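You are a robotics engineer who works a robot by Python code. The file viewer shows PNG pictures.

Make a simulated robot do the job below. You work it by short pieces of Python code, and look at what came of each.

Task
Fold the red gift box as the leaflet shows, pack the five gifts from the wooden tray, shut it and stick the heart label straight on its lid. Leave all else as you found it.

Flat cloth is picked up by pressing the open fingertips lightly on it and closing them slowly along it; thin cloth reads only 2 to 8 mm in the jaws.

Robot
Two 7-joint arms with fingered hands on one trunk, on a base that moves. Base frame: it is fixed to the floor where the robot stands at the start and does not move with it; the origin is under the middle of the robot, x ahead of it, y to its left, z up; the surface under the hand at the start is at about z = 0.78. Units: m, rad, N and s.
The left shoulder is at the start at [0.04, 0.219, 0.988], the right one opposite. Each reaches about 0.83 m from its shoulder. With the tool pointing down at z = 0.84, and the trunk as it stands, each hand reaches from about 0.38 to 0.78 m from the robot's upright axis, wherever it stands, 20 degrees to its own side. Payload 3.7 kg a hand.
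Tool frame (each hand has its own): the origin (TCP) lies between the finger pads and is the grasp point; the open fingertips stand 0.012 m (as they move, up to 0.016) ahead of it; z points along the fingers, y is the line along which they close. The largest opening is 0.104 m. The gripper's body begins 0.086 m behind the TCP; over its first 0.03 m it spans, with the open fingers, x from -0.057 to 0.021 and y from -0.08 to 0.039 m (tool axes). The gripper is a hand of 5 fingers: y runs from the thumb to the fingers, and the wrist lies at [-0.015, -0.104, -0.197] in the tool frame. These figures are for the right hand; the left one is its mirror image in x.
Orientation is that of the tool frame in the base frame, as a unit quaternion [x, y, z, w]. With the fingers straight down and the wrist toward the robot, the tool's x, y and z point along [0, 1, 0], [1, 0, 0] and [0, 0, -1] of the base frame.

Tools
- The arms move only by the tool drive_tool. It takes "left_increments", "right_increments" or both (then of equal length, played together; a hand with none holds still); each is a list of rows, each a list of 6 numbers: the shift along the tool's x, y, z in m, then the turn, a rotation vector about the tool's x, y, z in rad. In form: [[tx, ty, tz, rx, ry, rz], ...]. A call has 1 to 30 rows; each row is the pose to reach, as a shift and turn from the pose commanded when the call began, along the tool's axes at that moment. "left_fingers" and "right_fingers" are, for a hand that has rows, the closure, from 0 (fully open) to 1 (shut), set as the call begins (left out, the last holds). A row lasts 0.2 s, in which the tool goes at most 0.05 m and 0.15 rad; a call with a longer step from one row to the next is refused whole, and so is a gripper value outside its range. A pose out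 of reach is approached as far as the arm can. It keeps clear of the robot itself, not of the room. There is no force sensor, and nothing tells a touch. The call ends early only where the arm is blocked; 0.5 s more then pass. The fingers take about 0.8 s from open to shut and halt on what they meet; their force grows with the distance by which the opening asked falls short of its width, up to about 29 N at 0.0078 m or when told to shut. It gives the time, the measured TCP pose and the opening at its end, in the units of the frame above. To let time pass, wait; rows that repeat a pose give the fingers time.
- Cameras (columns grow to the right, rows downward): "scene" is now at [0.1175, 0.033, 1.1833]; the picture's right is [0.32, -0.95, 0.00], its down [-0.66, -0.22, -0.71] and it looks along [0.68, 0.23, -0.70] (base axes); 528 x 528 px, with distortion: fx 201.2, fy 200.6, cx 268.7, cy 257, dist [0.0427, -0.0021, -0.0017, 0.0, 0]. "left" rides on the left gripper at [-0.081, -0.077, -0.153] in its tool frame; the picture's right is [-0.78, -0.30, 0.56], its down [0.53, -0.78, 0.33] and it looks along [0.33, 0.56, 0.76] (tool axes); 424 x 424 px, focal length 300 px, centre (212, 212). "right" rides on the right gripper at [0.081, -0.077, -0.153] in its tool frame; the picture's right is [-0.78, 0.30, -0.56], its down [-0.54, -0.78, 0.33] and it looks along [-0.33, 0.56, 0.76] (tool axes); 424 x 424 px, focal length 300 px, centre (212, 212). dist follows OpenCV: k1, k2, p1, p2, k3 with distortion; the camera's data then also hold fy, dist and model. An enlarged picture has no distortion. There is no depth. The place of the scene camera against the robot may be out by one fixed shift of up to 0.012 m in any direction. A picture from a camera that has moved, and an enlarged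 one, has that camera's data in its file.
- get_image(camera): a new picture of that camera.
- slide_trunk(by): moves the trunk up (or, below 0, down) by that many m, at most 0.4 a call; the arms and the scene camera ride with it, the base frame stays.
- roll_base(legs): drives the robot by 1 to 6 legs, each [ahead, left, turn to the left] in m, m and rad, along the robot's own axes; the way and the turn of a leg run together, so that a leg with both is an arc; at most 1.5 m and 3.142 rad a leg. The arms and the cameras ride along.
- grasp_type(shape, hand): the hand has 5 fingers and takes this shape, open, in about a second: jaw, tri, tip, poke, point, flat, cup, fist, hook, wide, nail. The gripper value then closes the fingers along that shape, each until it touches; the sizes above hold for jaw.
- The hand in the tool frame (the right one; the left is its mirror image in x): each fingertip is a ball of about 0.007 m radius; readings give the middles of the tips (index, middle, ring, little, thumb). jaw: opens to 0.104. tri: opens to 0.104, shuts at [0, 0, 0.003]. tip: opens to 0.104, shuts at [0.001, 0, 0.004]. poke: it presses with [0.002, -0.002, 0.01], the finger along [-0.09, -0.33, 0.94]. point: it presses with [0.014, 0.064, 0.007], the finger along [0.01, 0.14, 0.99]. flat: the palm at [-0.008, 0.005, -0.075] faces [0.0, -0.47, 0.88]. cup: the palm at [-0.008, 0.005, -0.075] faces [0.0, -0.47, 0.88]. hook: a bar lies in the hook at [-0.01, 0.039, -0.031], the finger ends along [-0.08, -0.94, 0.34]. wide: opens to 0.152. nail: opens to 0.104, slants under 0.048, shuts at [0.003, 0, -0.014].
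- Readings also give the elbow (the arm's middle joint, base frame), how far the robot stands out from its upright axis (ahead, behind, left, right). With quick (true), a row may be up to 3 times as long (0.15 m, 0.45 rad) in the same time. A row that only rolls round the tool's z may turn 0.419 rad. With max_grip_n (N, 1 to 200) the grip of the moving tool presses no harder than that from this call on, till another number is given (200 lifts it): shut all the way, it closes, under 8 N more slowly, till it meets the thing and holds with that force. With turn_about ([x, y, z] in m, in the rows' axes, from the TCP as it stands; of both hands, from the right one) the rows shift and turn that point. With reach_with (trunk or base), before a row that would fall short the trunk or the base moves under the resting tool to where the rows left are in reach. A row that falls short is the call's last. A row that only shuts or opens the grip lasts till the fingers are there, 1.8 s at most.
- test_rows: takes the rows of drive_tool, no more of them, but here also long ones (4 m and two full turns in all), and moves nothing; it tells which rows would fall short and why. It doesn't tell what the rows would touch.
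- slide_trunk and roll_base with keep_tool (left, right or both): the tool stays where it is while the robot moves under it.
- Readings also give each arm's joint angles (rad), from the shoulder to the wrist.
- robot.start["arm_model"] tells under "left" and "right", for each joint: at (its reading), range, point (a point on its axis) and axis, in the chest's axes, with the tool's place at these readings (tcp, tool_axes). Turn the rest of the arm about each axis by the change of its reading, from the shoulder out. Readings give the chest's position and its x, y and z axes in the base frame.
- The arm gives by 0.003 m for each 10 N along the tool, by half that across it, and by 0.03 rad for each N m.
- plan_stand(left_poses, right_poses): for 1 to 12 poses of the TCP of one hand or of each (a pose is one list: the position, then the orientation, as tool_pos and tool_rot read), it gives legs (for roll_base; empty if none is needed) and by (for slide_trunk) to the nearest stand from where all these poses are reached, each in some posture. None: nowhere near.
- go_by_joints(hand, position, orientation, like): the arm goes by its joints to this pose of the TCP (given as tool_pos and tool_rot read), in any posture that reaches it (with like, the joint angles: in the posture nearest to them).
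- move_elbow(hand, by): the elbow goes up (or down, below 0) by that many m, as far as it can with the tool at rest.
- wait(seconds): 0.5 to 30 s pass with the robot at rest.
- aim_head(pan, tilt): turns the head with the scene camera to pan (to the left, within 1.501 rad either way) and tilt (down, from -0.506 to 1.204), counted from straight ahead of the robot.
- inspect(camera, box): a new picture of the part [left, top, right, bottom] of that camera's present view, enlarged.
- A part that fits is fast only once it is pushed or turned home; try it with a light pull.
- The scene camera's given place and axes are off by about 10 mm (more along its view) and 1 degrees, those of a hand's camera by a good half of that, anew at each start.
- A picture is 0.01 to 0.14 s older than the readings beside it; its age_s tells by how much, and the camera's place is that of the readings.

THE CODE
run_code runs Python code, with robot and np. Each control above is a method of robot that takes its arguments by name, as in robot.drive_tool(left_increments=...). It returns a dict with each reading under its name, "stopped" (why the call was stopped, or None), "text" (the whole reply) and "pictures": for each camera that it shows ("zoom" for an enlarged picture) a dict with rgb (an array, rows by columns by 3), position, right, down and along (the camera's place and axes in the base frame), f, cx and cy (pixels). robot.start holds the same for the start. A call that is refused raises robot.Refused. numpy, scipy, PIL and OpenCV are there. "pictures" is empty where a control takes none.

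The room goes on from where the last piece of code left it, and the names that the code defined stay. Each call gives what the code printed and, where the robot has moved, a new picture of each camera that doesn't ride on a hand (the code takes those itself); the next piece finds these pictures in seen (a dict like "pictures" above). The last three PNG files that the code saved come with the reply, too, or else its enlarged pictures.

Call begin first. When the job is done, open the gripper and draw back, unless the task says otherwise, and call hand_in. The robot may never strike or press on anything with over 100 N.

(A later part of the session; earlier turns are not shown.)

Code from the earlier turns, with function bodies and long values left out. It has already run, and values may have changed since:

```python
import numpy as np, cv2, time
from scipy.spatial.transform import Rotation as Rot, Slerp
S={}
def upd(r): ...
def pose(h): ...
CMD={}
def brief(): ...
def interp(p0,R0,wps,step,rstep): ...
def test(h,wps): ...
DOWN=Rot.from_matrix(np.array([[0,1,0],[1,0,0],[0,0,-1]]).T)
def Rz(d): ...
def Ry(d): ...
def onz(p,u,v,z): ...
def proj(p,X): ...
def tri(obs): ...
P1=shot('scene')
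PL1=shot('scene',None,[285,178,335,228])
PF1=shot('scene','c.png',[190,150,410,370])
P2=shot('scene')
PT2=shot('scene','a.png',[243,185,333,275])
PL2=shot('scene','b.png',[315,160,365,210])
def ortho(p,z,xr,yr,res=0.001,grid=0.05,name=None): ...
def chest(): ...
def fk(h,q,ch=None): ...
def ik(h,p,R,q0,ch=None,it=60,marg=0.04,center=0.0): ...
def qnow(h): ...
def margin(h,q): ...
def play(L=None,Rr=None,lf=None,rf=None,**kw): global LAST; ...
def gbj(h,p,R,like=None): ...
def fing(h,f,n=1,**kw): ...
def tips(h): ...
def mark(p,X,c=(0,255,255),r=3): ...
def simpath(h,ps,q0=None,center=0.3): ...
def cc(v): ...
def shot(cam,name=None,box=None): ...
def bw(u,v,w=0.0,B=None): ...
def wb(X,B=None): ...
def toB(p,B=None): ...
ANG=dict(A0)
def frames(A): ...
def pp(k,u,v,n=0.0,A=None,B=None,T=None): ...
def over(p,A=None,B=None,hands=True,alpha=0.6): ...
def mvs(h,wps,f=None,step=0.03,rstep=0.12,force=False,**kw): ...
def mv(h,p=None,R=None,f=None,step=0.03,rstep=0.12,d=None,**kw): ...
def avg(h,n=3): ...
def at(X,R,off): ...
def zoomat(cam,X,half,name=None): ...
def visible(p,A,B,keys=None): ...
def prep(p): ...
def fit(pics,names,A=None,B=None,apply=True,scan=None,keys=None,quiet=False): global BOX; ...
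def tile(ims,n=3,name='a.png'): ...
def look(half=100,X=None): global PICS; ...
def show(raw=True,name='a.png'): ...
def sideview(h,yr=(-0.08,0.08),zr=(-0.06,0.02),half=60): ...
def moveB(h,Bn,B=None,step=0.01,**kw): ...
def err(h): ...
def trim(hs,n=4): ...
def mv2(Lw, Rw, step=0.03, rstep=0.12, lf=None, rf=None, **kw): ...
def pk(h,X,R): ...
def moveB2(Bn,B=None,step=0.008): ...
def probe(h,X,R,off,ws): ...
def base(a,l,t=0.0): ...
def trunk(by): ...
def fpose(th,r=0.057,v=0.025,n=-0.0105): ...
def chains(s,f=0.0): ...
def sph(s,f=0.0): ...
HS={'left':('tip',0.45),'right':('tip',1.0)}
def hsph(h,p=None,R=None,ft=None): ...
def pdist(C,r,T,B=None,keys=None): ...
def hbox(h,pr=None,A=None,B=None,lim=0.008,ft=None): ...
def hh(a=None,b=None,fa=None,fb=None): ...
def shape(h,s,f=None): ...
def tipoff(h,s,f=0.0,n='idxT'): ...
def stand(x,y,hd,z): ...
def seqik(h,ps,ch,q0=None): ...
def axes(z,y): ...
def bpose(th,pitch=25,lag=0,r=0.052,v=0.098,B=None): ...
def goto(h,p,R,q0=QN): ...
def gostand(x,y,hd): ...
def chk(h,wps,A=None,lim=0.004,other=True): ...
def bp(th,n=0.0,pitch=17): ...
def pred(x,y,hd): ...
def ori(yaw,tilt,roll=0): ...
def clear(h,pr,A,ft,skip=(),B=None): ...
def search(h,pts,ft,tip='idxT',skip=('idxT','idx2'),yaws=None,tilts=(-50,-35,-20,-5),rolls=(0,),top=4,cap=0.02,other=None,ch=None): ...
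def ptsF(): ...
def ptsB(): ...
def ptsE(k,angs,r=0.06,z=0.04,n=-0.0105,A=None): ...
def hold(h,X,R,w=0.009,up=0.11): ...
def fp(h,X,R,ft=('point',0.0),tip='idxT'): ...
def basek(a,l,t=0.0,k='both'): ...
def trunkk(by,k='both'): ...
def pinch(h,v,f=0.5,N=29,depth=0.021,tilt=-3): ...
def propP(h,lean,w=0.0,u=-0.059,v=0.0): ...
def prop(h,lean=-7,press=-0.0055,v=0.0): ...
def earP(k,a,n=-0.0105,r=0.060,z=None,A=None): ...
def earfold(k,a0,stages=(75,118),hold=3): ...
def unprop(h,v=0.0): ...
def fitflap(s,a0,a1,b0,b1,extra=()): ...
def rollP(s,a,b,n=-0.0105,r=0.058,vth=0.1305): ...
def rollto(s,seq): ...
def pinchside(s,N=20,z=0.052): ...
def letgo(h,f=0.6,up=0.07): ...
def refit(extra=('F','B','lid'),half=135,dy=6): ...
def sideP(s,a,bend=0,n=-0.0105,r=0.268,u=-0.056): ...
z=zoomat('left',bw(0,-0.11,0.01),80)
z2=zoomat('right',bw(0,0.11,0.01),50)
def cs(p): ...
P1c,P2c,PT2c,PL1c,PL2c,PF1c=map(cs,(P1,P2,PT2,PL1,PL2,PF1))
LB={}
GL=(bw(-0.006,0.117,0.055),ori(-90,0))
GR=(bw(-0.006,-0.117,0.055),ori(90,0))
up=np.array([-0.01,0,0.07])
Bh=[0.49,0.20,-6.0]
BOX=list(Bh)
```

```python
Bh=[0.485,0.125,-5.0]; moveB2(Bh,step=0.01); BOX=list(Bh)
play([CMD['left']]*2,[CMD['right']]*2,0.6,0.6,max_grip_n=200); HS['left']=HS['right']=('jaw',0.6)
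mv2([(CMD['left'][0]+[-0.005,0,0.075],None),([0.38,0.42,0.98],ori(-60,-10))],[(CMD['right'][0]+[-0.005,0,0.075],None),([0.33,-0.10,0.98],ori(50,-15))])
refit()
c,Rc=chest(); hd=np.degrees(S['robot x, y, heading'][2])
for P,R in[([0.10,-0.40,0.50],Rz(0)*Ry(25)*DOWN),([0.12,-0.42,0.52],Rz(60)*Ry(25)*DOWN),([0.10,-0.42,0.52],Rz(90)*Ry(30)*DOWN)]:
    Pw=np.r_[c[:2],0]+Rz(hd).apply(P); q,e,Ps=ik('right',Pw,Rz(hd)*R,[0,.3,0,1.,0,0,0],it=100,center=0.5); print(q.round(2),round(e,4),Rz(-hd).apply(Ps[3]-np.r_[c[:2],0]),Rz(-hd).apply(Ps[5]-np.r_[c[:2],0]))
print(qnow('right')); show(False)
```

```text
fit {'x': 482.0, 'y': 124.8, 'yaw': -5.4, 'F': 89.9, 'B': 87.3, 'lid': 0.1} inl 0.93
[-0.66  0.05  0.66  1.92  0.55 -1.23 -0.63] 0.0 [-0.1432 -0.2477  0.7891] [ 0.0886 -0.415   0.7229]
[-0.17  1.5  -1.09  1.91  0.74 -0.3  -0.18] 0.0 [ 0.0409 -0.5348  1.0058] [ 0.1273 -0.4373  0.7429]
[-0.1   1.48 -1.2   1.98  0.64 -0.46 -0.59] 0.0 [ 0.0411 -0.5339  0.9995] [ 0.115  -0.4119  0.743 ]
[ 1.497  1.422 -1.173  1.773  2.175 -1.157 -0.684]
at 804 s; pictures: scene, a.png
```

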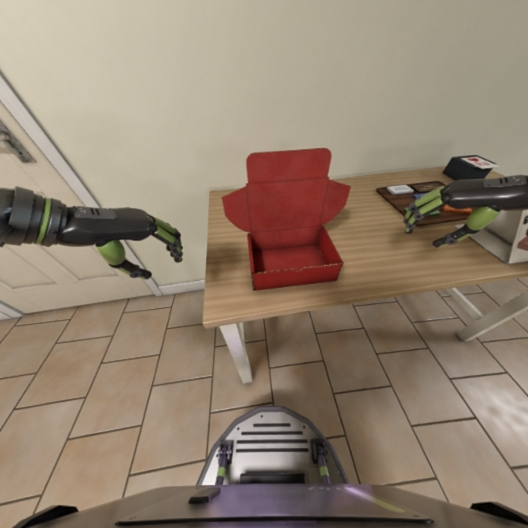

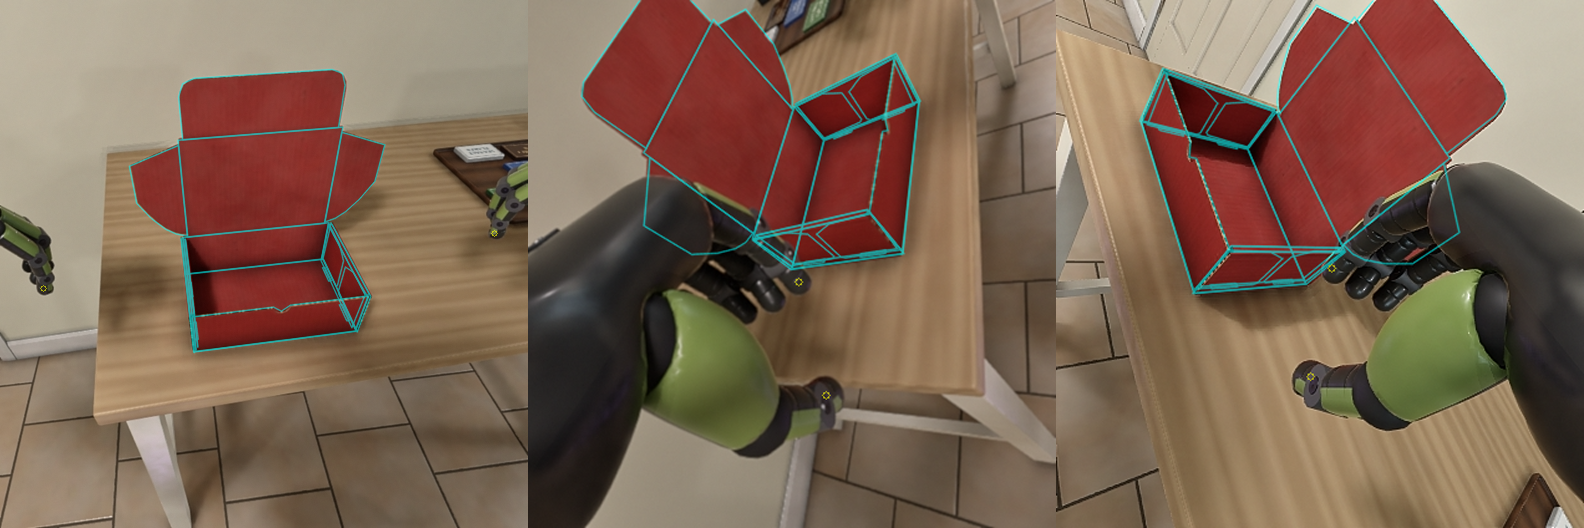

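```python
trunk(0.07); gostand(-0.28,0.30,-3.5)
QP=np.array([-0.25,0.30,-0.3,0.6,0.3,-0.3,0.0]); p,Rm,Ps,As=fk('right',QP); Rp=Rot.from_matrix(Rm); print(p,Ps[3],Ps[5],hsph('right',p,Rp)[0].max(0),hsph('right',p,Rp)[0].min(0))
gbj('right',p,Rp,QP); brief(); print(qnow('right'),S['stands out'])
upd(robot.aim_head(pan=-0.9,tilt=0.9))
```

```text
trunk None [-0.0266, 0.3092, 1.1226]
base None [-0.2773, 0.3, -0.054]
[-0.2727 -0.055   0.318 ] [-0.3136 -0.0074  0.8209] [-0.2406 -0.044   0.539 ] [-0.1963  0.0506  0.5386] [-0.2975 -0.097   0.2981]
None []
t=812.4 
 left: p=[0.1018 0.4766 1.0506] z=[ 0.1  -0.14 -0.98] y=[ 0.55 -0.81  0.18] err=[-0.8 -0.1  0.6]mm 0.1deg w=0.0409 el=[-0.1259, 0.8158, 1.1242]
 right: p=[-0.2724 -0.0552  0.3184] z=[-0.59 -0.1  -0.8 ] y=[ 0.81 -0.05 -0.59] err=[0. 0. 0.]mm 0.0deg w=0.0404 el=[-0.3109, -0.0102, 0.8195]
[-0.239  0.312 -0.353  0.59   0.316 -0.29   0.035] [0.435, 0.37, 0.598, 0.403]
at 814 s; pictures: scene
```

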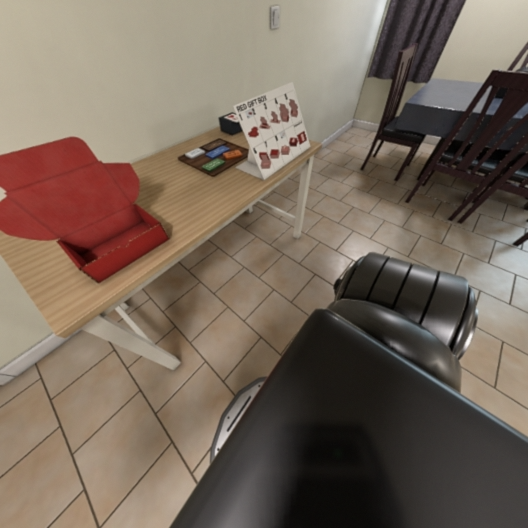

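```python
LEAF=np.array([[0.4869,-0.5064,1.0417],[0.4504,-0.9213,1.047],[0.2963,-0.912,0.783],[0.3315,-0.4973,0.783]])
_a,_b=np.meshgrid(np.linspace(0,1,43),np.linspace(0,1,31)); _a=_a.ravel()[:,None]; _b=_b.ravel()[:,None]
LP=(LEAF[0]*(1-_a)+LEAF[1]*_a)*(1-_b)+(LEAF[3]*(1-_a)+LEAF[2]*_a)*_b
from scipy.spatial import cKDTree
LT=cKDTree(LP)
def armsph(h,q,ch=None):
    p,Rm,Ps,As=fk(h,q,ch); return np.r_[np.linspace(Ps[1],Ps[3],8),np.linspace(Ps[3],Ps[5],9)],np.r_[np.full(8,.055),np.full(9,.045)]
def envchk(h,wps,ft=None,q0=None,ch=None,start=None):
    ps=interp(*(start or CMD[h]),wps,0.025,0.12); q=qnow(h) if q0 is None else q0; lh=la=ba=9; mm=9
    for p,R in ps:
        q,e,Ps=ik(h,p,R,q,ch,it=15,center=0.3)
        if e>2e-3: print('IK fails at',p); return None
        mm=min(mm,margin(h,q)); C,r=hsph(h,p,R,ft); lh=min(lh,(LT.query(C)[0]-r).min())
        A,ra=armsph(h,q,ch); la=min(la,(LT.query(A)[0]-ra).min()); ba=min(ba,min(d.min() for d in pdist(A,ra,frames(ANG)).values()))
    print(f'{h}: leaflet-hand {lh:.3f} leaflet-arm {la:.3f} box/table-arm {ba:.3f} margin {mm:.2f} elbow {Ps[3].round(2)}'); return min(lh,la,ba)
gostand(-0.12,-0.42,-3.5); gostand(0.05,-0.43,-3.5)
upd(robot.aim_head(pan=0.0,tilt=0.8)); shape('left','jaw',0.0); brief()
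TRAY=np.array([0.68,-0.53,0.79]); TV=[zoomat('scene',TRAY,65)]
w=[([0.66,-0.40,0.94],Rz(-65)*Ry(0)*DOWN)]; c=envchk('left',w)
if c and c>0.04:
    mvs('left',w); trim('left',2); TV.append(shot('left'))
tile([p['rgb'] for p in TV],2)
```

```text
base None [-0.1276, -0.4121, -0.067]
base None [0.0504, -0.4284, -0.066]
t=827.6 
 left: p=[ 0.4355 -0.2567  1.0505] z=[ 0.1  -0.14 -0.98] y=[ 0.55 -0.82  0.18] err=[ 0.1 -0.9  1.6]mm 0.1deg w=0.0939 el=[0.2095, 0.0857, 1.1216]
 right: p=[ 0.0548 -0.7845  0.318 ] z=[-0.59 -0.1  -0.8 ] y=[ 0.81 -0.06 -0.59] err=[-0.3  0.1  0.1]mm 0.0deg w=0.0404 el=[0.0174, -0.741, 0.8207]
left: leaflet-hand 0.141 leaflet-arm 0.224 box/table-arm 0.131 margin 0.31 elbow [ 0.4  -0.12  1.08]
at 832 s; pictures: scene, a.png
```

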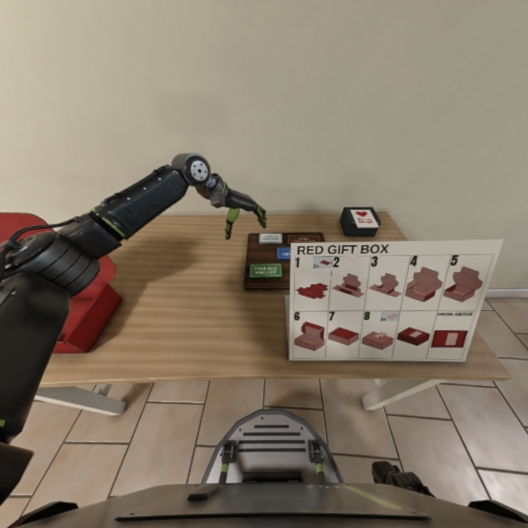

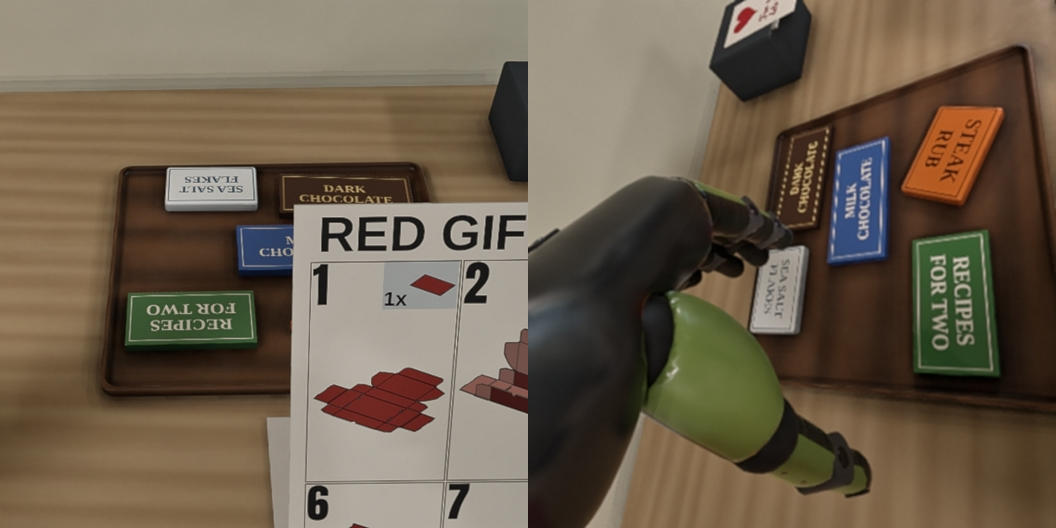

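```python
for P,R in[([0.74,-0.44,0.93],Rz(-80)*DOWN),([0.66,-0.47,0.93],Rz(-45)*DOWN)]:
    c=envchk('left',[(P,R)])
    if c and c>0.04: mv('left',P,R); upd(robot.wait(seconds=0.5)); TV.append(shot('left'))
def gray(p,z,c,hw): 
    g=ortho(p,z,(c[0]-hw[0],c[0]+hw[0]),(c[1]-hw[1],c[1]+hw[1]),res=0.0005,grid=0).astype(np.float32).mean(2); g=cv2.GaussianBlur(g,(0,0),1.5)-cv2.GaussianBlur(g,(0,0),6); return (g-g.mean())/g.std()
G0={'rec':(0.615,-0.455),'salt':(0.78,-0.48),'milk':(0.69,-0.565),'dark':(0.76,-0.61),'rub':(0.60,-0.585)}
VV=TV+[PT2c]
for g,c in G0.items():
    zs=np.arange(0.790,0.815,0.001); sc=[]
    for z in zs:
        I=[gray(p,z,c,(0.022,0.035)) for p in VV]; sc.append(sum(max(0,(I[i]*I[j]).mean())**2 for i in range(len(I)) for j in range(i)))
    print(g,zs[int(np.argmax(sc))].round(3),np.max(sc).round(2))
tile([p['rgb'] for p in TV[2:]],2,'b.png')
tile([ortho(p,0.800,(0.5,0.85),(-0.72,-0.36),res=0.0004,grid=0.02) for p in TV[1:3]],2)
```

```text
IK fails at [ 0.7199 -0.4302  0.9329]
left: leaflet-hand 0.054 leaflet-arm 0.139 box/table-arm 0.136 margin 0.71 elbow [ 0.42 -0.16  1.09]
rec 0.795 2.84
salt 0.798 2.42
milk 0.794 1.37
dark 0.795 1.65
rub 0.797 0.8
at 837 s; pictures: scene, b.png, a.png
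```

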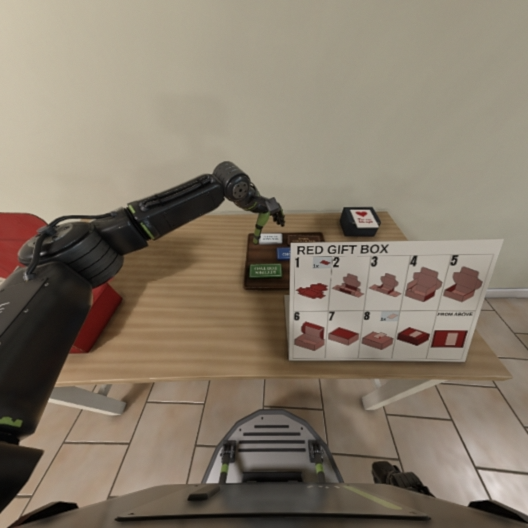

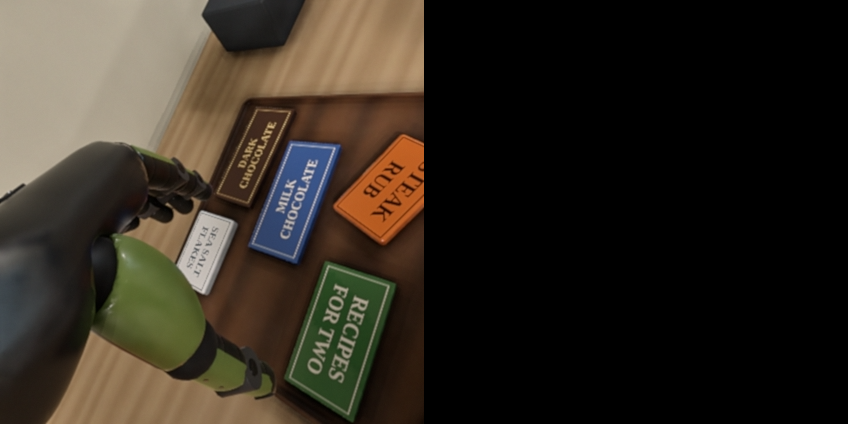

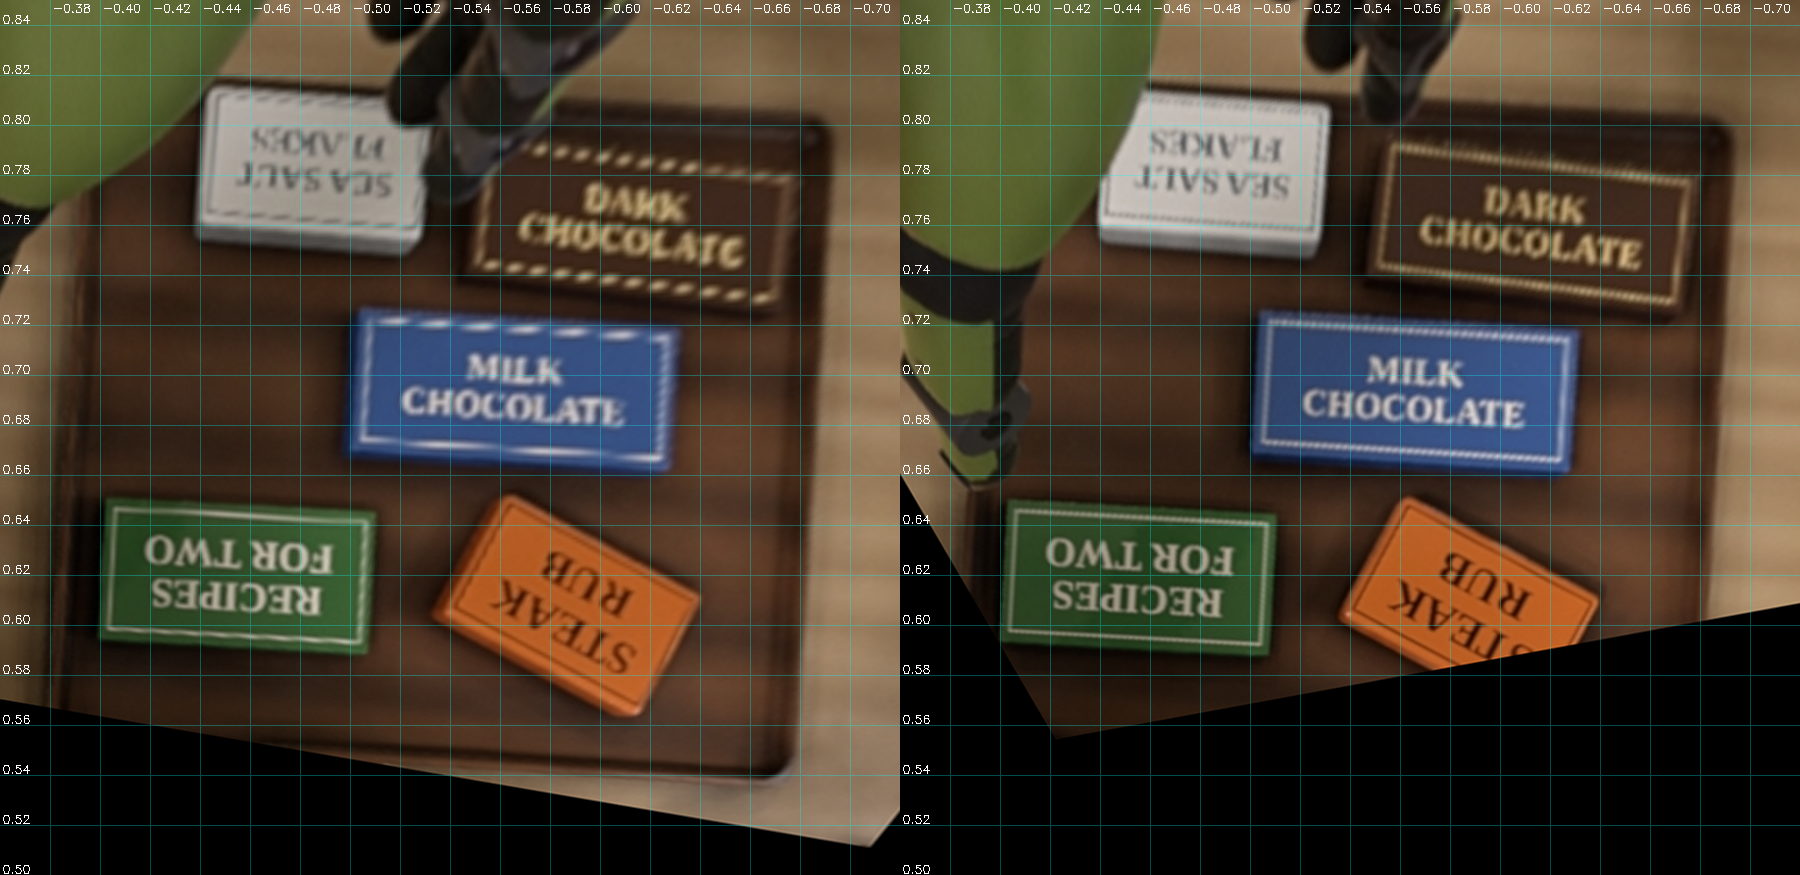

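```python
shape('left','tri',0.28); print(S['left_fingertips'],S['left_grip_width']); fing('left',0.45,2); print(S['left_fingertips'],S['left_grip_width']); fing('left',0.28,2)
_ch0=chains
def chains(s,f=0.0):
    if s=='tri':
        F,T=_ch0('jaw',f); F2,_=_ch0('tip',f); return F[:2]+F2[2:],T
    return _ch0(s,f)
HS['left']=('tri',0.28)
tile([ortho(TV[1],0.795,(0.5,0.85),(-0.72,-0.36),res=0.0004,grid=0.02),ortho(TV[0],0.795,(0.5,0.85),(-0.72,-0.36),res=0.0004,grid=0.02)],2)
```

```text
[[-0.0093, 0.0438, 0.0042], [0.0087, 0.0446, 0.0045], [0.0247, -0.0065, -0.0545], [0.0359, -0.0083, -0.0607], [0.0003, -0.0454, 0.0027]] 0.0739
[[-0.0087, 0.0356, 0.0044], [0.0095, 0.0353, 0.004], [0.0247, -0.0065, -0.0545], [0.035, -0.0072, -0.0621], [-0.0005, -0.036, 0.0031]] 0.0561
at 843 s; pictures: scene, a.png
```

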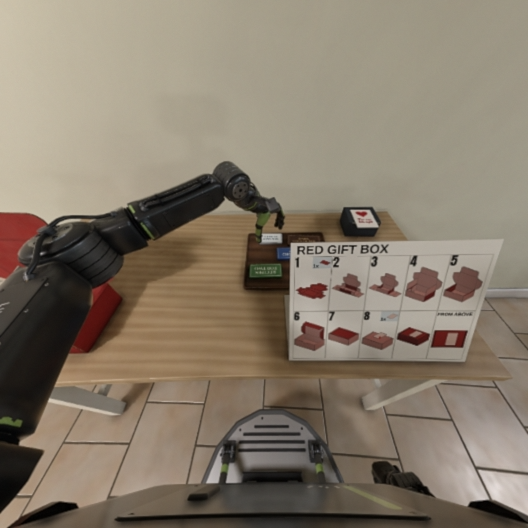

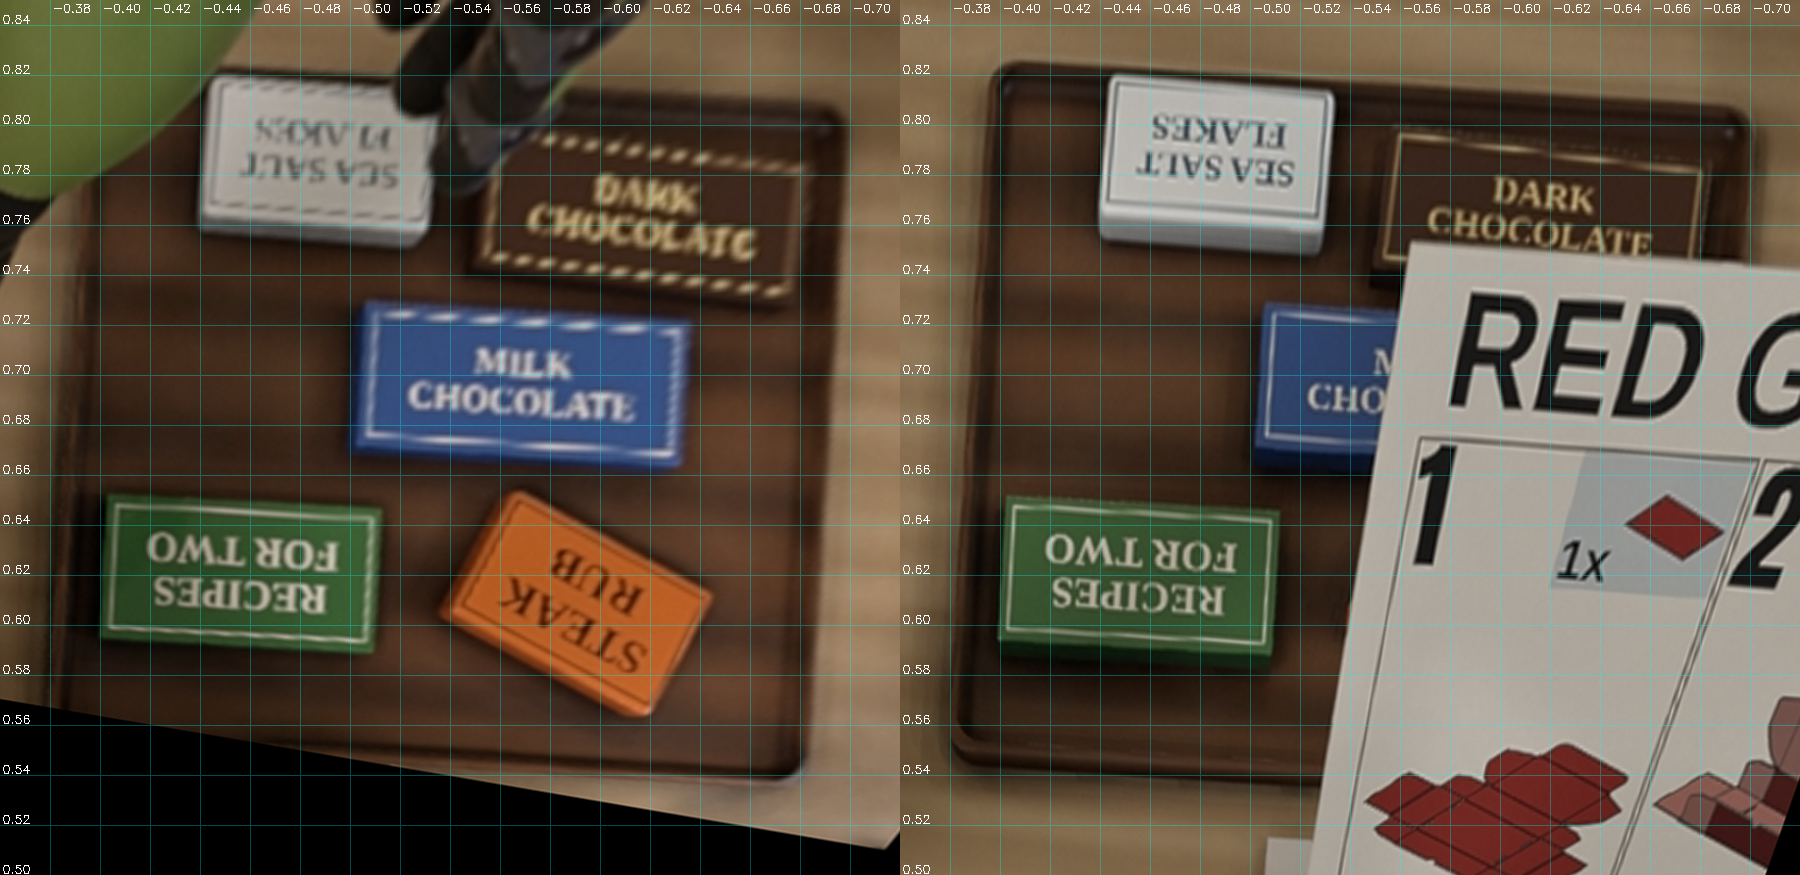

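```python
GIFT={'rec':dict(c=(0.6208,-0.4562),yaw=-2.9,L=0.110,W=0.0575,T=0.008)}
g=GIFT['rec']; RG=Rz(g['yaw'])*DOWN; P=np.r_[g['c'],0.81]
w=[(P+[0.045,0.025,0.06],RG),(P+[0,0,0.012],RG)]; c=envchk('left',w+[(P+[0,0,-0.012],RG)]); assert c and c>0.018
mvs('left',w,step=0.02); print(trim('left',4)); mv('left',P+[0,0,0.002]); h0=shot('left')
for z in[0.803,0.800,0.798,0.796]:
    mv('left',np.r_[g['c'],z],step=0.005); print(z,err('left'),tips('left')[[0,1,4],2])
h=shot('left'); tile([mark(h0,tips('left')),mark(h,tips('left')),zoomat('scene',P,45)['rgb']])
```

```text
left: leaflet-hand 0.028 leaflet-arm 0.035 box/table-arm 0.133 margin 0.68 elbow [ 0.4  -0.17  1.03]
{'left': array([-0.9, -0.1, -0.6])}
0.803 [0.2 0.7 0.4] [0.7984 0.7989 0.8001]
0.8 [ 1.5  1.8 -1.3] [0.7937 0.7942 0.7954]
0.798 [ 1.2  3.2 -0.3] [0.7927 0.7932 0.7944]
0.796 [0.7 2.  1.8] [0.7931 0.7937 0.7946]
at 851 s; pictures: scene, a.png
```

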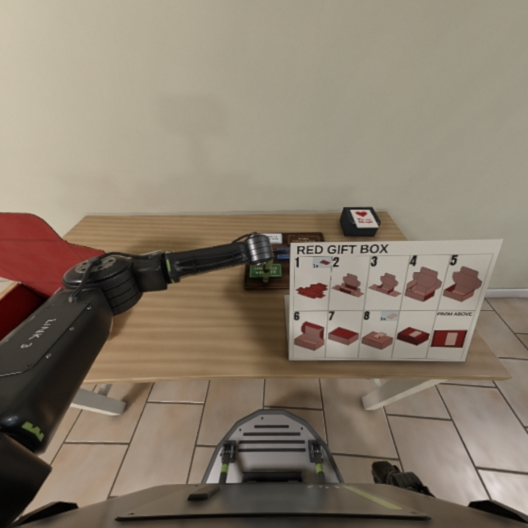

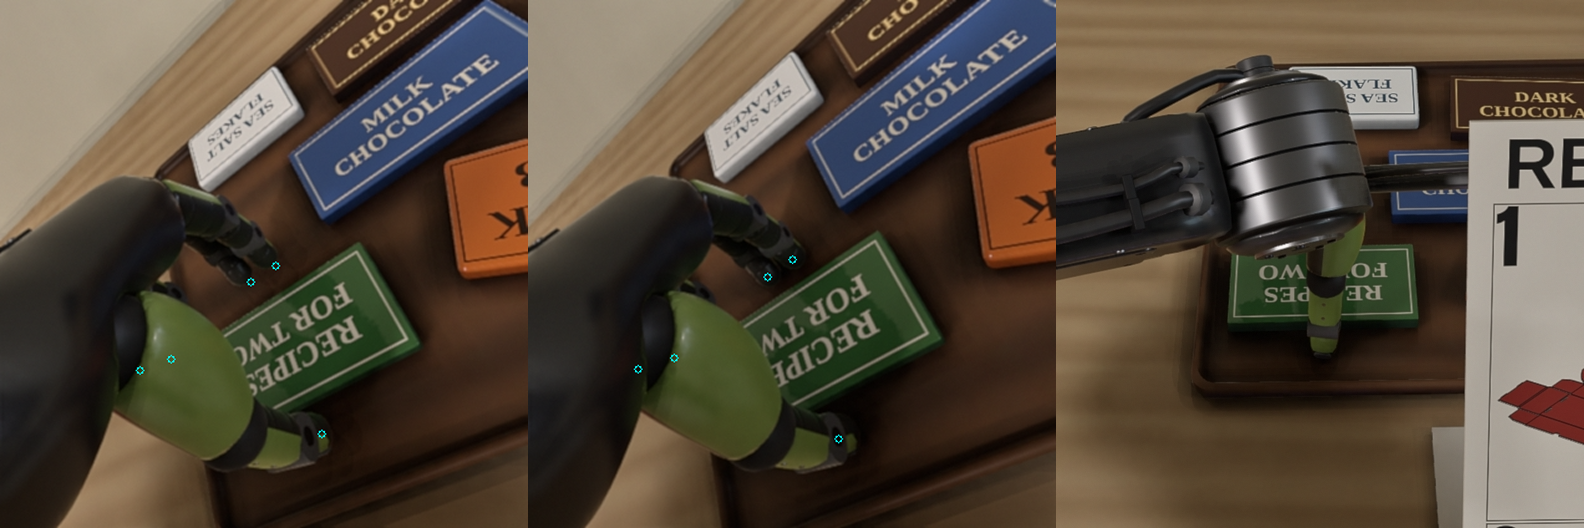

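```python
import inspect as _insp
print(brief.__doc__)
brief()
print(CMD['left'])
p=shot('left','l0.png')
```

```text
None
t=851.5 
 left: p=[ 0.6215 -0.4542  0.7978] z=[ 0.01  0.   -1.  ] y=[ 1.   -0.05  0.01] err=[0.7 2.  1.8]mm 0.5deg w=0.0747 el=[0.4075, -0.1643, 1.0319]
 right: p=[ 0.055  -0.785   0.3174] z=[-0.59 -0.1  -0.8 ] y=[ 0.81 -0.05 -0.59] err=[-0.1 -0.4 -0.5]mm 0.2deg w=0.0404 el=[0.0174, -0.741, 0.8207]
(array([ 0.6208, -0.4562,  0.796 ]), Rotation.from_matrix(array([[ 0.0509,  0.9987,  0.0001],
                            [ 0.9987, -0.0509,  0.0028],
                            [ 0.0028, -0.0001, -1.    ]])))
at 851 s; pictures: l0.png
```

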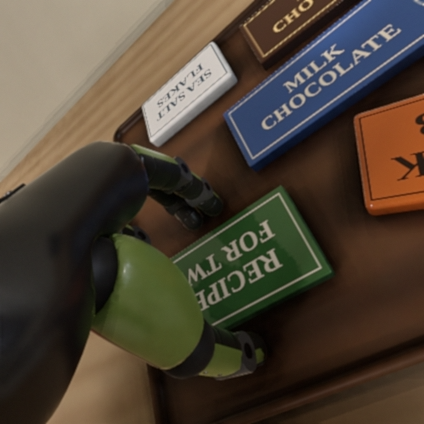

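```python
p0,R0=CMD['left']
mv('left',p0+np.array([0,0,0.0012]),R0)
fing('left',0.62,n=3,max_grip_n=9)
brief()
p=shot('left','l0.png')
mv('left',d=[0.003,0,0.012],step=0.006)
brief()
p=shot('left','l1.png')
```

```text
t=853.7 
 left: p=[ 0.6231 -0.4553  0.797 ] z=[ 0.  0. -1.] y=[ 1.   -0.05  0.  ] err=[ 2.3  0.9 -0.2]mm 0.3deg w=0.053 el=[0.4069, -0.164, 1.0326]
 right: p=[ 0.0551 -0.785   0.3174] z=[-0.59 -0.1  -0.8 ] y=[ 0.81 -0.05 -0.59] err=[ 0.  -0.4 -0.5]mm 0.2deg w=0.0404 el=[0.0174, -0.741, 0.8207]
t=854.7 
 left: p=[ 0.6243 -0.4563  0.809 ] z=[ 0.  0. -1.] y=[ 1.   -0.05  0.  ] err=[ 0.5 -0.1 -0.2]mm 0.3deg w=0.0529 el=[0.4095, -0.1654, 1.0422]
 right: p=[ 0.0552 -0.785   0.3174] z=[-0.59 -0.1  -0.8 ] y=[ 0.81 -0.05 -0.59] err=[ 0.1 -0.4 -0.5]mm 0.2deg w=0.0404 el=[0.0174, -0.741, 0.8207]
at 855 s; pictures: scene, l0.png, l1.png
```

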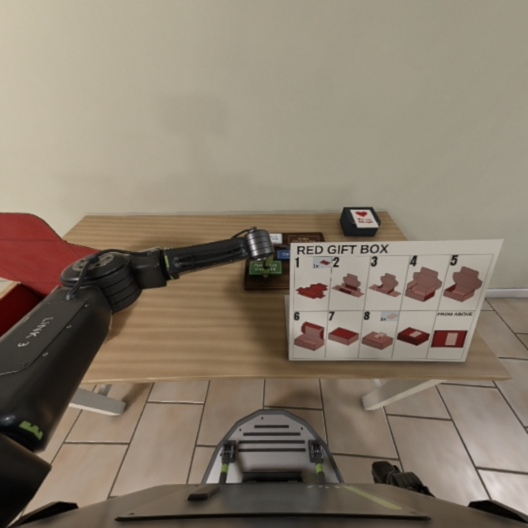

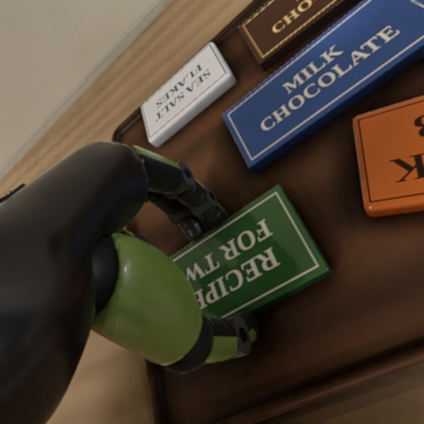

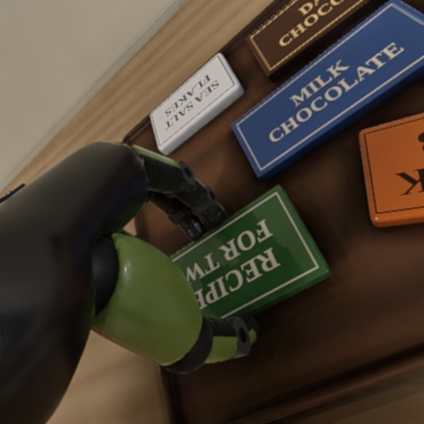

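```python
p0,R0=CMD['left']
wps=[(np.array([0.635,-0.445,0.85]),R0),(np.array([0.63,-0.36,0.93]),R0),(np.array([0.56,-0.25,0.97]),Rz(-30)*R0 if False else R0)]
print(envchk('left',wps))
print(Rz(10).as_rotvec(), ori(0,0).as_matrix().round(3), ori(-90,0).as_matrix().round(3))
print(ANG,BOX)
```

```text
left: leaflet-hand 0.033 leaflet-arm 0.041 box/table-arm 0.131 margin 0.48 elbow [0.31 0.02 1.14]
0.032611961372720946
[0.     0.     0.1745] [[ 0.095  0.996  0.   ]
 [ 0.996 -0.095  0.   ]
 [ 0.     0.    -1.   ]] [[ 0.996 -0.095  0.   ]
 [-0.095 -0.996 -0.   ]
 [ 0.     0.    -1.   ]]
{'F': np.float64(89.94085023454818), 'B': np.float64(87.33203109395208), 'lid': np.float64(0.0988855759358529), 'tuck': np.float64(-3.297501454501642), 'wL': 0, 'wR': 0, 'eFL': 90, 'eFR': 90, 'eBL': 90, 'eBR': 90, 'sL': 90, 'sR': 90, 'tL': 90, 'tR': 90, 'iL': 90, 'iR': 90} [np.float64(0.48196568716220134), np.float64(0.12480263483072318), np.float64(-5.435248282479449)]
at 855 s; pictures: none, as the robot has not moved
```

```python
mvs('left',wps,step=0.025)
brief()
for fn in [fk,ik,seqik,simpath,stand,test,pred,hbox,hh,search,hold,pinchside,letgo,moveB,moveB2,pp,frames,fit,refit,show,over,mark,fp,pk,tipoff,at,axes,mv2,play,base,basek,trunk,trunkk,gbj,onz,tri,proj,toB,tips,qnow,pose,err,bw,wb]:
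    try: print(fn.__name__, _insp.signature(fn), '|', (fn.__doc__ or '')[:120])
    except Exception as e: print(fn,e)
```

```text
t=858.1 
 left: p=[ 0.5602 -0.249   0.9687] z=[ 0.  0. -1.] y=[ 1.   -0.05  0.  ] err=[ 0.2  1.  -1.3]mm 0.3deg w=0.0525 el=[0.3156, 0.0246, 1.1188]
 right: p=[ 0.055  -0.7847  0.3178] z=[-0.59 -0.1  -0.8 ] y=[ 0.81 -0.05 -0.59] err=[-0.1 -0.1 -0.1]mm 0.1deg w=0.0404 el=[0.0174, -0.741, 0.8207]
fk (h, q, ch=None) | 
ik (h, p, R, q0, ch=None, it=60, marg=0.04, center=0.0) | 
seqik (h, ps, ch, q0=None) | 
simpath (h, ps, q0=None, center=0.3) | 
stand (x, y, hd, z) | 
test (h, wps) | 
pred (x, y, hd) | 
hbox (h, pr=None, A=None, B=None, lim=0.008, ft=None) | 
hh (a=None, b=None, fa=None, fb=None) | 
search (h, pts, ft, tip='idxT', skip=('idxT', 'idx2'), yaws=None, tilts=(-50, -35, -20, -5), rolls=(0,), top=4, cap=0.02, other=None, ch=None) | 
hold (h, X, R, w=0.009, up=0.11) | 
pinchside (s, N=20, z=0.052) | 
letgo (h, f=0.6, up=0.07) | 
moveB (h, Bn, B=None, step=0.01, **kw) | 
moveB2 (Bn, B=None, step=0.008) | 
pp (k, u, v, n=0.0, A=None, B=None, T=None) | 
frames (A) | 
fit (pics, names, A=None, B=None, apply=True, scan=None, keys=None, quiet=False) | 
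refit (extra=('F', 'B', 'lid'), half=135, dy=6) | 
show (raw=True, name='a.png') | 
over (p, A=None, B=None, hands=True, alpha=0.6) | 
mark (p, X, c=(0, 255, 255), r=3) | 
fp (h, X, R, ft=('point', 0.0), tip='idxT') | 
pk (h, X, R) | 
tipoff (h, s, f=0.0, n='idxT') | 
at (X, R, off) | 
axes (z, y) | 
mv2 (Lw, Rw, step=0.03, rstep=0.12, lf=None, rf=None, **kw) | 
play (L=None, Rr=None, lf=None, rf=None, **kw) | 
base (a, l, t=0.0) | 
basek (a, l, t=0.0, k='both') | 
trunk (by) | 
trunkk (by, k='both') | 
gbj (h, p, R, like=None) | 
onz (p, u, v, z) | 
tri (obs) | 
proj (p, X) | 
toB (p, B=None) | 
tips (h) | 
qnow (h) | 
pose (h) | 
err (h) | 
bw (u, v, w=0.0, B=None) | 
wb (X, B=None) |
at 858 s; pictures: scene
```

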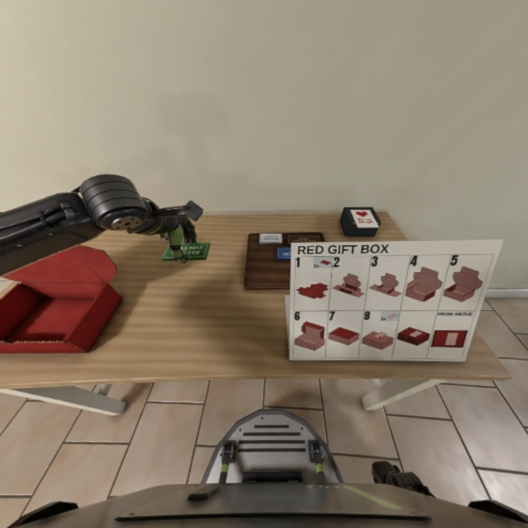

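```python
Rp=ori(-90,0)
for st in [(0.0,-0.08),(0.0,-0.15),(-0.03,-0.05),(0.03,-0.2)]:
    ch=stand(st[0],st[1],-4,1.12)
    ps=[(bw(-0.01,-0.045,0.17),Rp),(bw(0.0,-0.045,0.09),Rp),(bw(0.0,-0.045,0.015),Rp),(bw(0.0,0.045,0.015),Rp)]
    print(st,seqik('left',ps,ch,qnow('left')))
print(HS)
for v in (-0.045,0.045):
  for u in (0,0.004,0.01):
    print(u,v,hbox('left',(bw(u,v,0.014),Rp),ft=('tri',0.36),lim=0.015))
```

```text
(0.0, -0.08) (0.6250321448448579, [(array([ 1.3588,  0.9364, -1.1904,  1.6569,  1.968 , -1.3821, -0.9032]), array([0.2703, 0.3652, 1.0858])), (array([ 1.1882,  0.9037, -1.1937,  1.598 ,  1.8785, -1.2805, -1.0146]), array([0.2683, 0.3585, 1.0493])), (array([ 1.0264,  0.8605, -1.1779,  1.5238,  1.8024, -1.1936, -1.1198]), array([0.2622, 0.3497, 1.0134])), (array([ 0.9756,  0.9676, -1.0816,  1.3899,  1.8858, -1.3156, -1.3505]), array([0.2373, 0.3743, 1.0199]))])
(0.0, -0.15) (0.5525452135369144, [(array([ 1.3579,  1.0665, -1.1925,  1.5942,  2.0417, -1.4546, -1.074 ]), array([0.2394, 0.3217, 1.0926])), (array([ 1.1765,  1.0275, -1.1812,  1.5357,  1.9631, -1.3451, -1.188 ]), array([0.2406, 0.3148, 1.0591])), (array([ 1.0015,  0.9759, -1.1444,  1.4607,  1.8926, -1.257 , -1.294 ]), array([0.238 , 0.3055, 1.0242])), (array([ 0.9691,  1.0342, -1.0578,  1.2508,  1.9476, -1.4068, -1.5333]), array([0.2235, 0.3178, 1.029 ]))])
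(-0.03, -0.05) (0.6174843546606743, [(array([ 1.3845,  0.8024, -1.2047,  1.5206,  1.9353, -1.3896, -0.9061]), array([0.2694, 0.3637, 1.085 ])), (array([ 1.2236,  0.7691, -1.2035,  1.4569,  1.8517, -1.2973, -1.017 ]), array([0.2667, 0.356 , 1.046 ])), (array([ 1.0708,  0.727 , -1.1836,  1.3805,  1.7787, -1.2179, -1.1228]), array([0.2595, 0.3463, 1.0083])), (array([ 1.034 ,  0.8397, -1.0994,  1.2688,  1.8492, -1.3329, -1.3353]), array([0.2371, 0.3752, 1.0139]))])
(0.03, -0.2) (0.5248651872956929, [(array([ 1.3371,  1.2268, -1.1898,  1.654 ,  2.1015, -1.4823, -1.1647]), array([0.2266, 0.2983, 1.0996])), (array([ 1.1414,  1.186 , -1.1795,  1.5995,  2.0299, -1.3548, -1.2834]), array([0.2305, 0.2928, 1.0714])), (array([ 0.9474,  1.1288, -1.134 ,  1.5254,  1.9647, -1.2556, -1.3904]), array([0.2314, 0.2846, 1.0392])), (array([ 0.9047,  1.1577, -1.0335,  1.2707,  2.008 , -1.4283, -1.636 ]), array([0.2222, 0.2899, 1.0408]))])
{'left': ('tri', 0.28), 'right': ('jaw', 0.6)}
0 -0.045 {'base': (0, 'midT'), 'eBR': (12, 'mid1'), 'sR': (15, 'mid1'), 'iR': (6, 'mid1'), 'table': (3, 'midT')}
0.004 -0.045 {'base': (0, 'midT'), 'eBR': (12, 'mid1'), 'sR': (15, 'mid1'), 'iR': (6, 'mid1'), 'table': (3, 'midT')}
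0.01 -0.045 {'base': (0, 'midT'), 'lid': (11, 'wrist'), 'eBR': (12, 'mid1'), 'sR': (15, 'mid1'), 'iR': (6, 'mid1'), 'table': (3, 'midT')}
0 0.045 {'base': (0, 'midT'), 'table': (3, 'midT')}
0.004 0.045 {'base': (0, 'midT'), 'table': (3, 'midT')}
0.01 0.045 {'base': (0, 'midT'), 'wL': (11, 'wrist'), 'table': (3, 'midT')}
at 858 s; pictures: none, as the robot has not moved
```

```python
Rc=Rz(-4)*Rz(-90)*DOWN
print(Rc.as_matrix().round(2))
wps=[(np.array([0.50,-0.27,0.97]),Rz(-45)*CMD['left'][1]),(np.array([0.47,-0.29,0.97]),Rc)]
print(envchk('left',wps))
mvs('left',wps,step=0.03)
brief()
gostand(-0.02,-0.08,-4)
brief()
robot.aim_head(pan=0.35,tilt=0.75)
look(130)
```

```text
[[ 1.   -0.07  0.  ]
 [-0.07 -1.   -0.  ]
 [ 0.    0.   -1.  ]]
left: leaflet-hand 0.152 leaflet-arm 0.268 box/table-arm 0.155 margin 0.41 elbow [0.31 0.03 1.1 ]
0.15241551349186605
t=861.5 
 left: p=[ 0.4703 -0.2881  0.9692] z=[-0. -0. -1.] y=[-0.07 -1.    0.  ] err=[ 0.3  1.9 -0.8]mm 0.2deg w=0.0525 el=[0.3061, 0.0322, 1.1022]
 right: p=[ 0.055  -0.7848  0.3179] z=[-0.59 -0.1  -0.8 ] y=[ 0.81 -0.06 -0.59] err=[-0.1 -0.2  0. ]mm 0.1deg w=0.0404 el=[0.0174, -0.7384, 0.8223]
base None [-0.0174, -0.0818, -0.074]
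t=864.2 
 left: p=[0.401  0.0603 0.9685] z=[ 0. -0. -1.] y=[-0.07 -1.    0.  ] err=[0. 0. 0.]mm 0.0deg w=0.0527 el=[0.2363, 0.3824, 1.1041]
 right: p=[-0.0139 -0.4338  0.3184] z=[-0.59 -0.1  -0.8 ] y=[ 0.81 -0.06 -0.59] err=[0. 0. 0.]mm 0.0deg w=0.0404 el=[-0.0516, -0.3879, 0.8209]
at 865 s; pictures: scene, 1158_zoom.png
```

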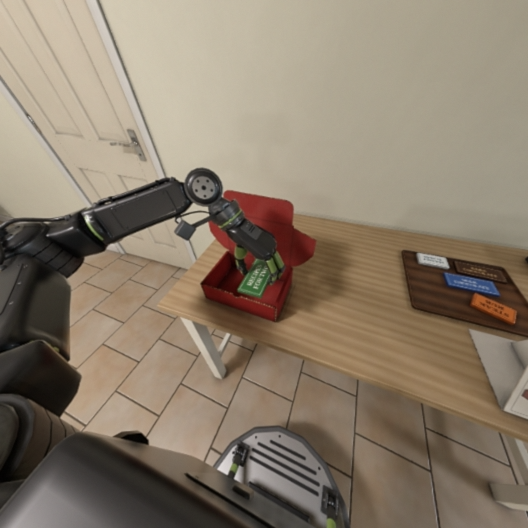

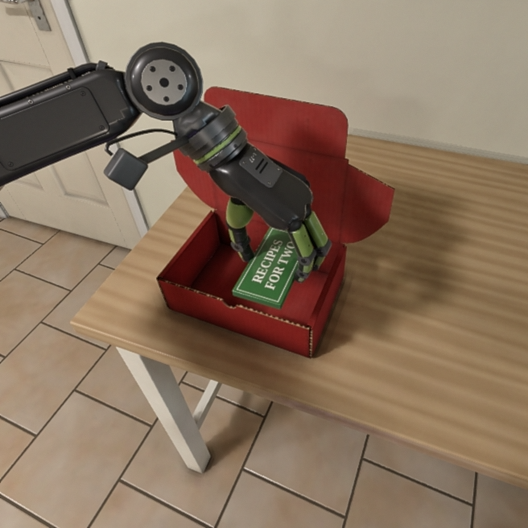

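```python
print(len(PICS))
p=shot('left','l0.png')
show(raw=False)
```

```text
3
at 865 s; pictures: l0.png, a.png
```

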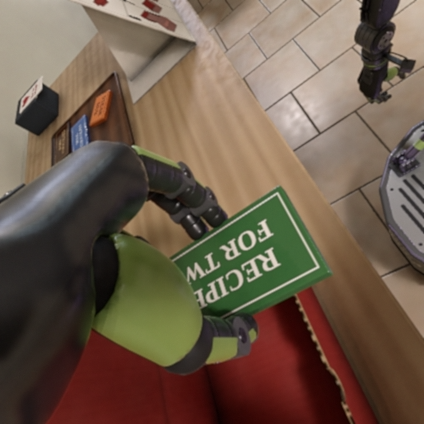

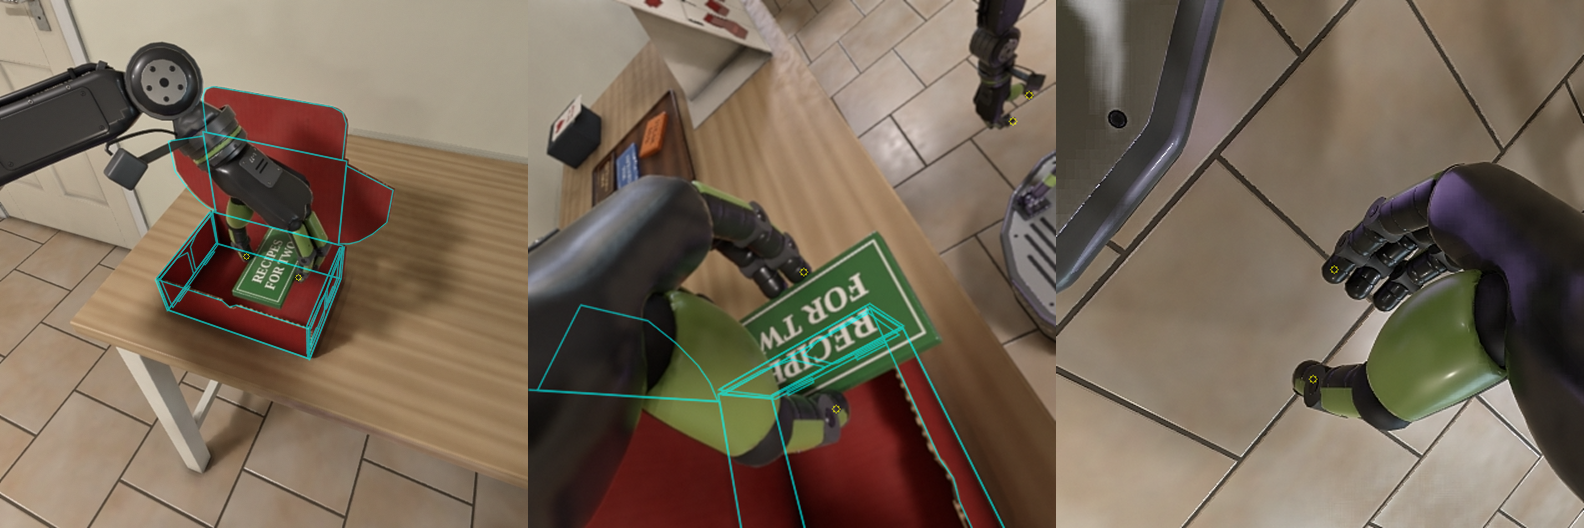

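```python
def intool(p,uv,zt,h='left'):
    P,R=pose(h)
    out=[]
    for u,v in uv:
        X=onz(p,u,v,P[2]-zt)
        out.append(R.inv().apply(X-P))
    return np.array(out)
print(intool(p,[(282,185),(333,273)],0.002).round(4))
print(bw(0,0,0))
wps=[(bw(-0.02,-0.04,0.13),Rp),(bw(0.003,-0.04,0.095),Rp),(bw(0.003,-0.04,0.03),Rp)]
print(chk('left',wps))
mvs('left',wps,step=0.02)
trim('left',2)
brief()
look(100); show(raw=False)
```

```text
[[-0.0525  0.0281  0.002 ]
 [-0.0521 -0.0298  0.0018]]
[0.482  0.1248 0.7797]
left near {} hh 0.634 ik (True, 0.67)
{}
t=869.4 
 left: p=[0.4818 0.0855 0.809 ] z=[-0.  0. -1.] y=[-0.09 -1.   -0.  ] err=[-0.4  0.5 -0.2]mm 0.0deg w=0.0525 el=[0.262, 0.3431, 1.0366]
 right: p=[-0.0138 -0.4338  0.3182] z=[-0.59 -0.1  -0.8 ] y=[ 0.81 -0.06 -0.59] err=[ 0.1  0.  -0.2]mm 0.2deg w=0.0404 el=[-0.0553, -0.3897, 0.8242]
at 869 s; pictures: scene, a.png
```

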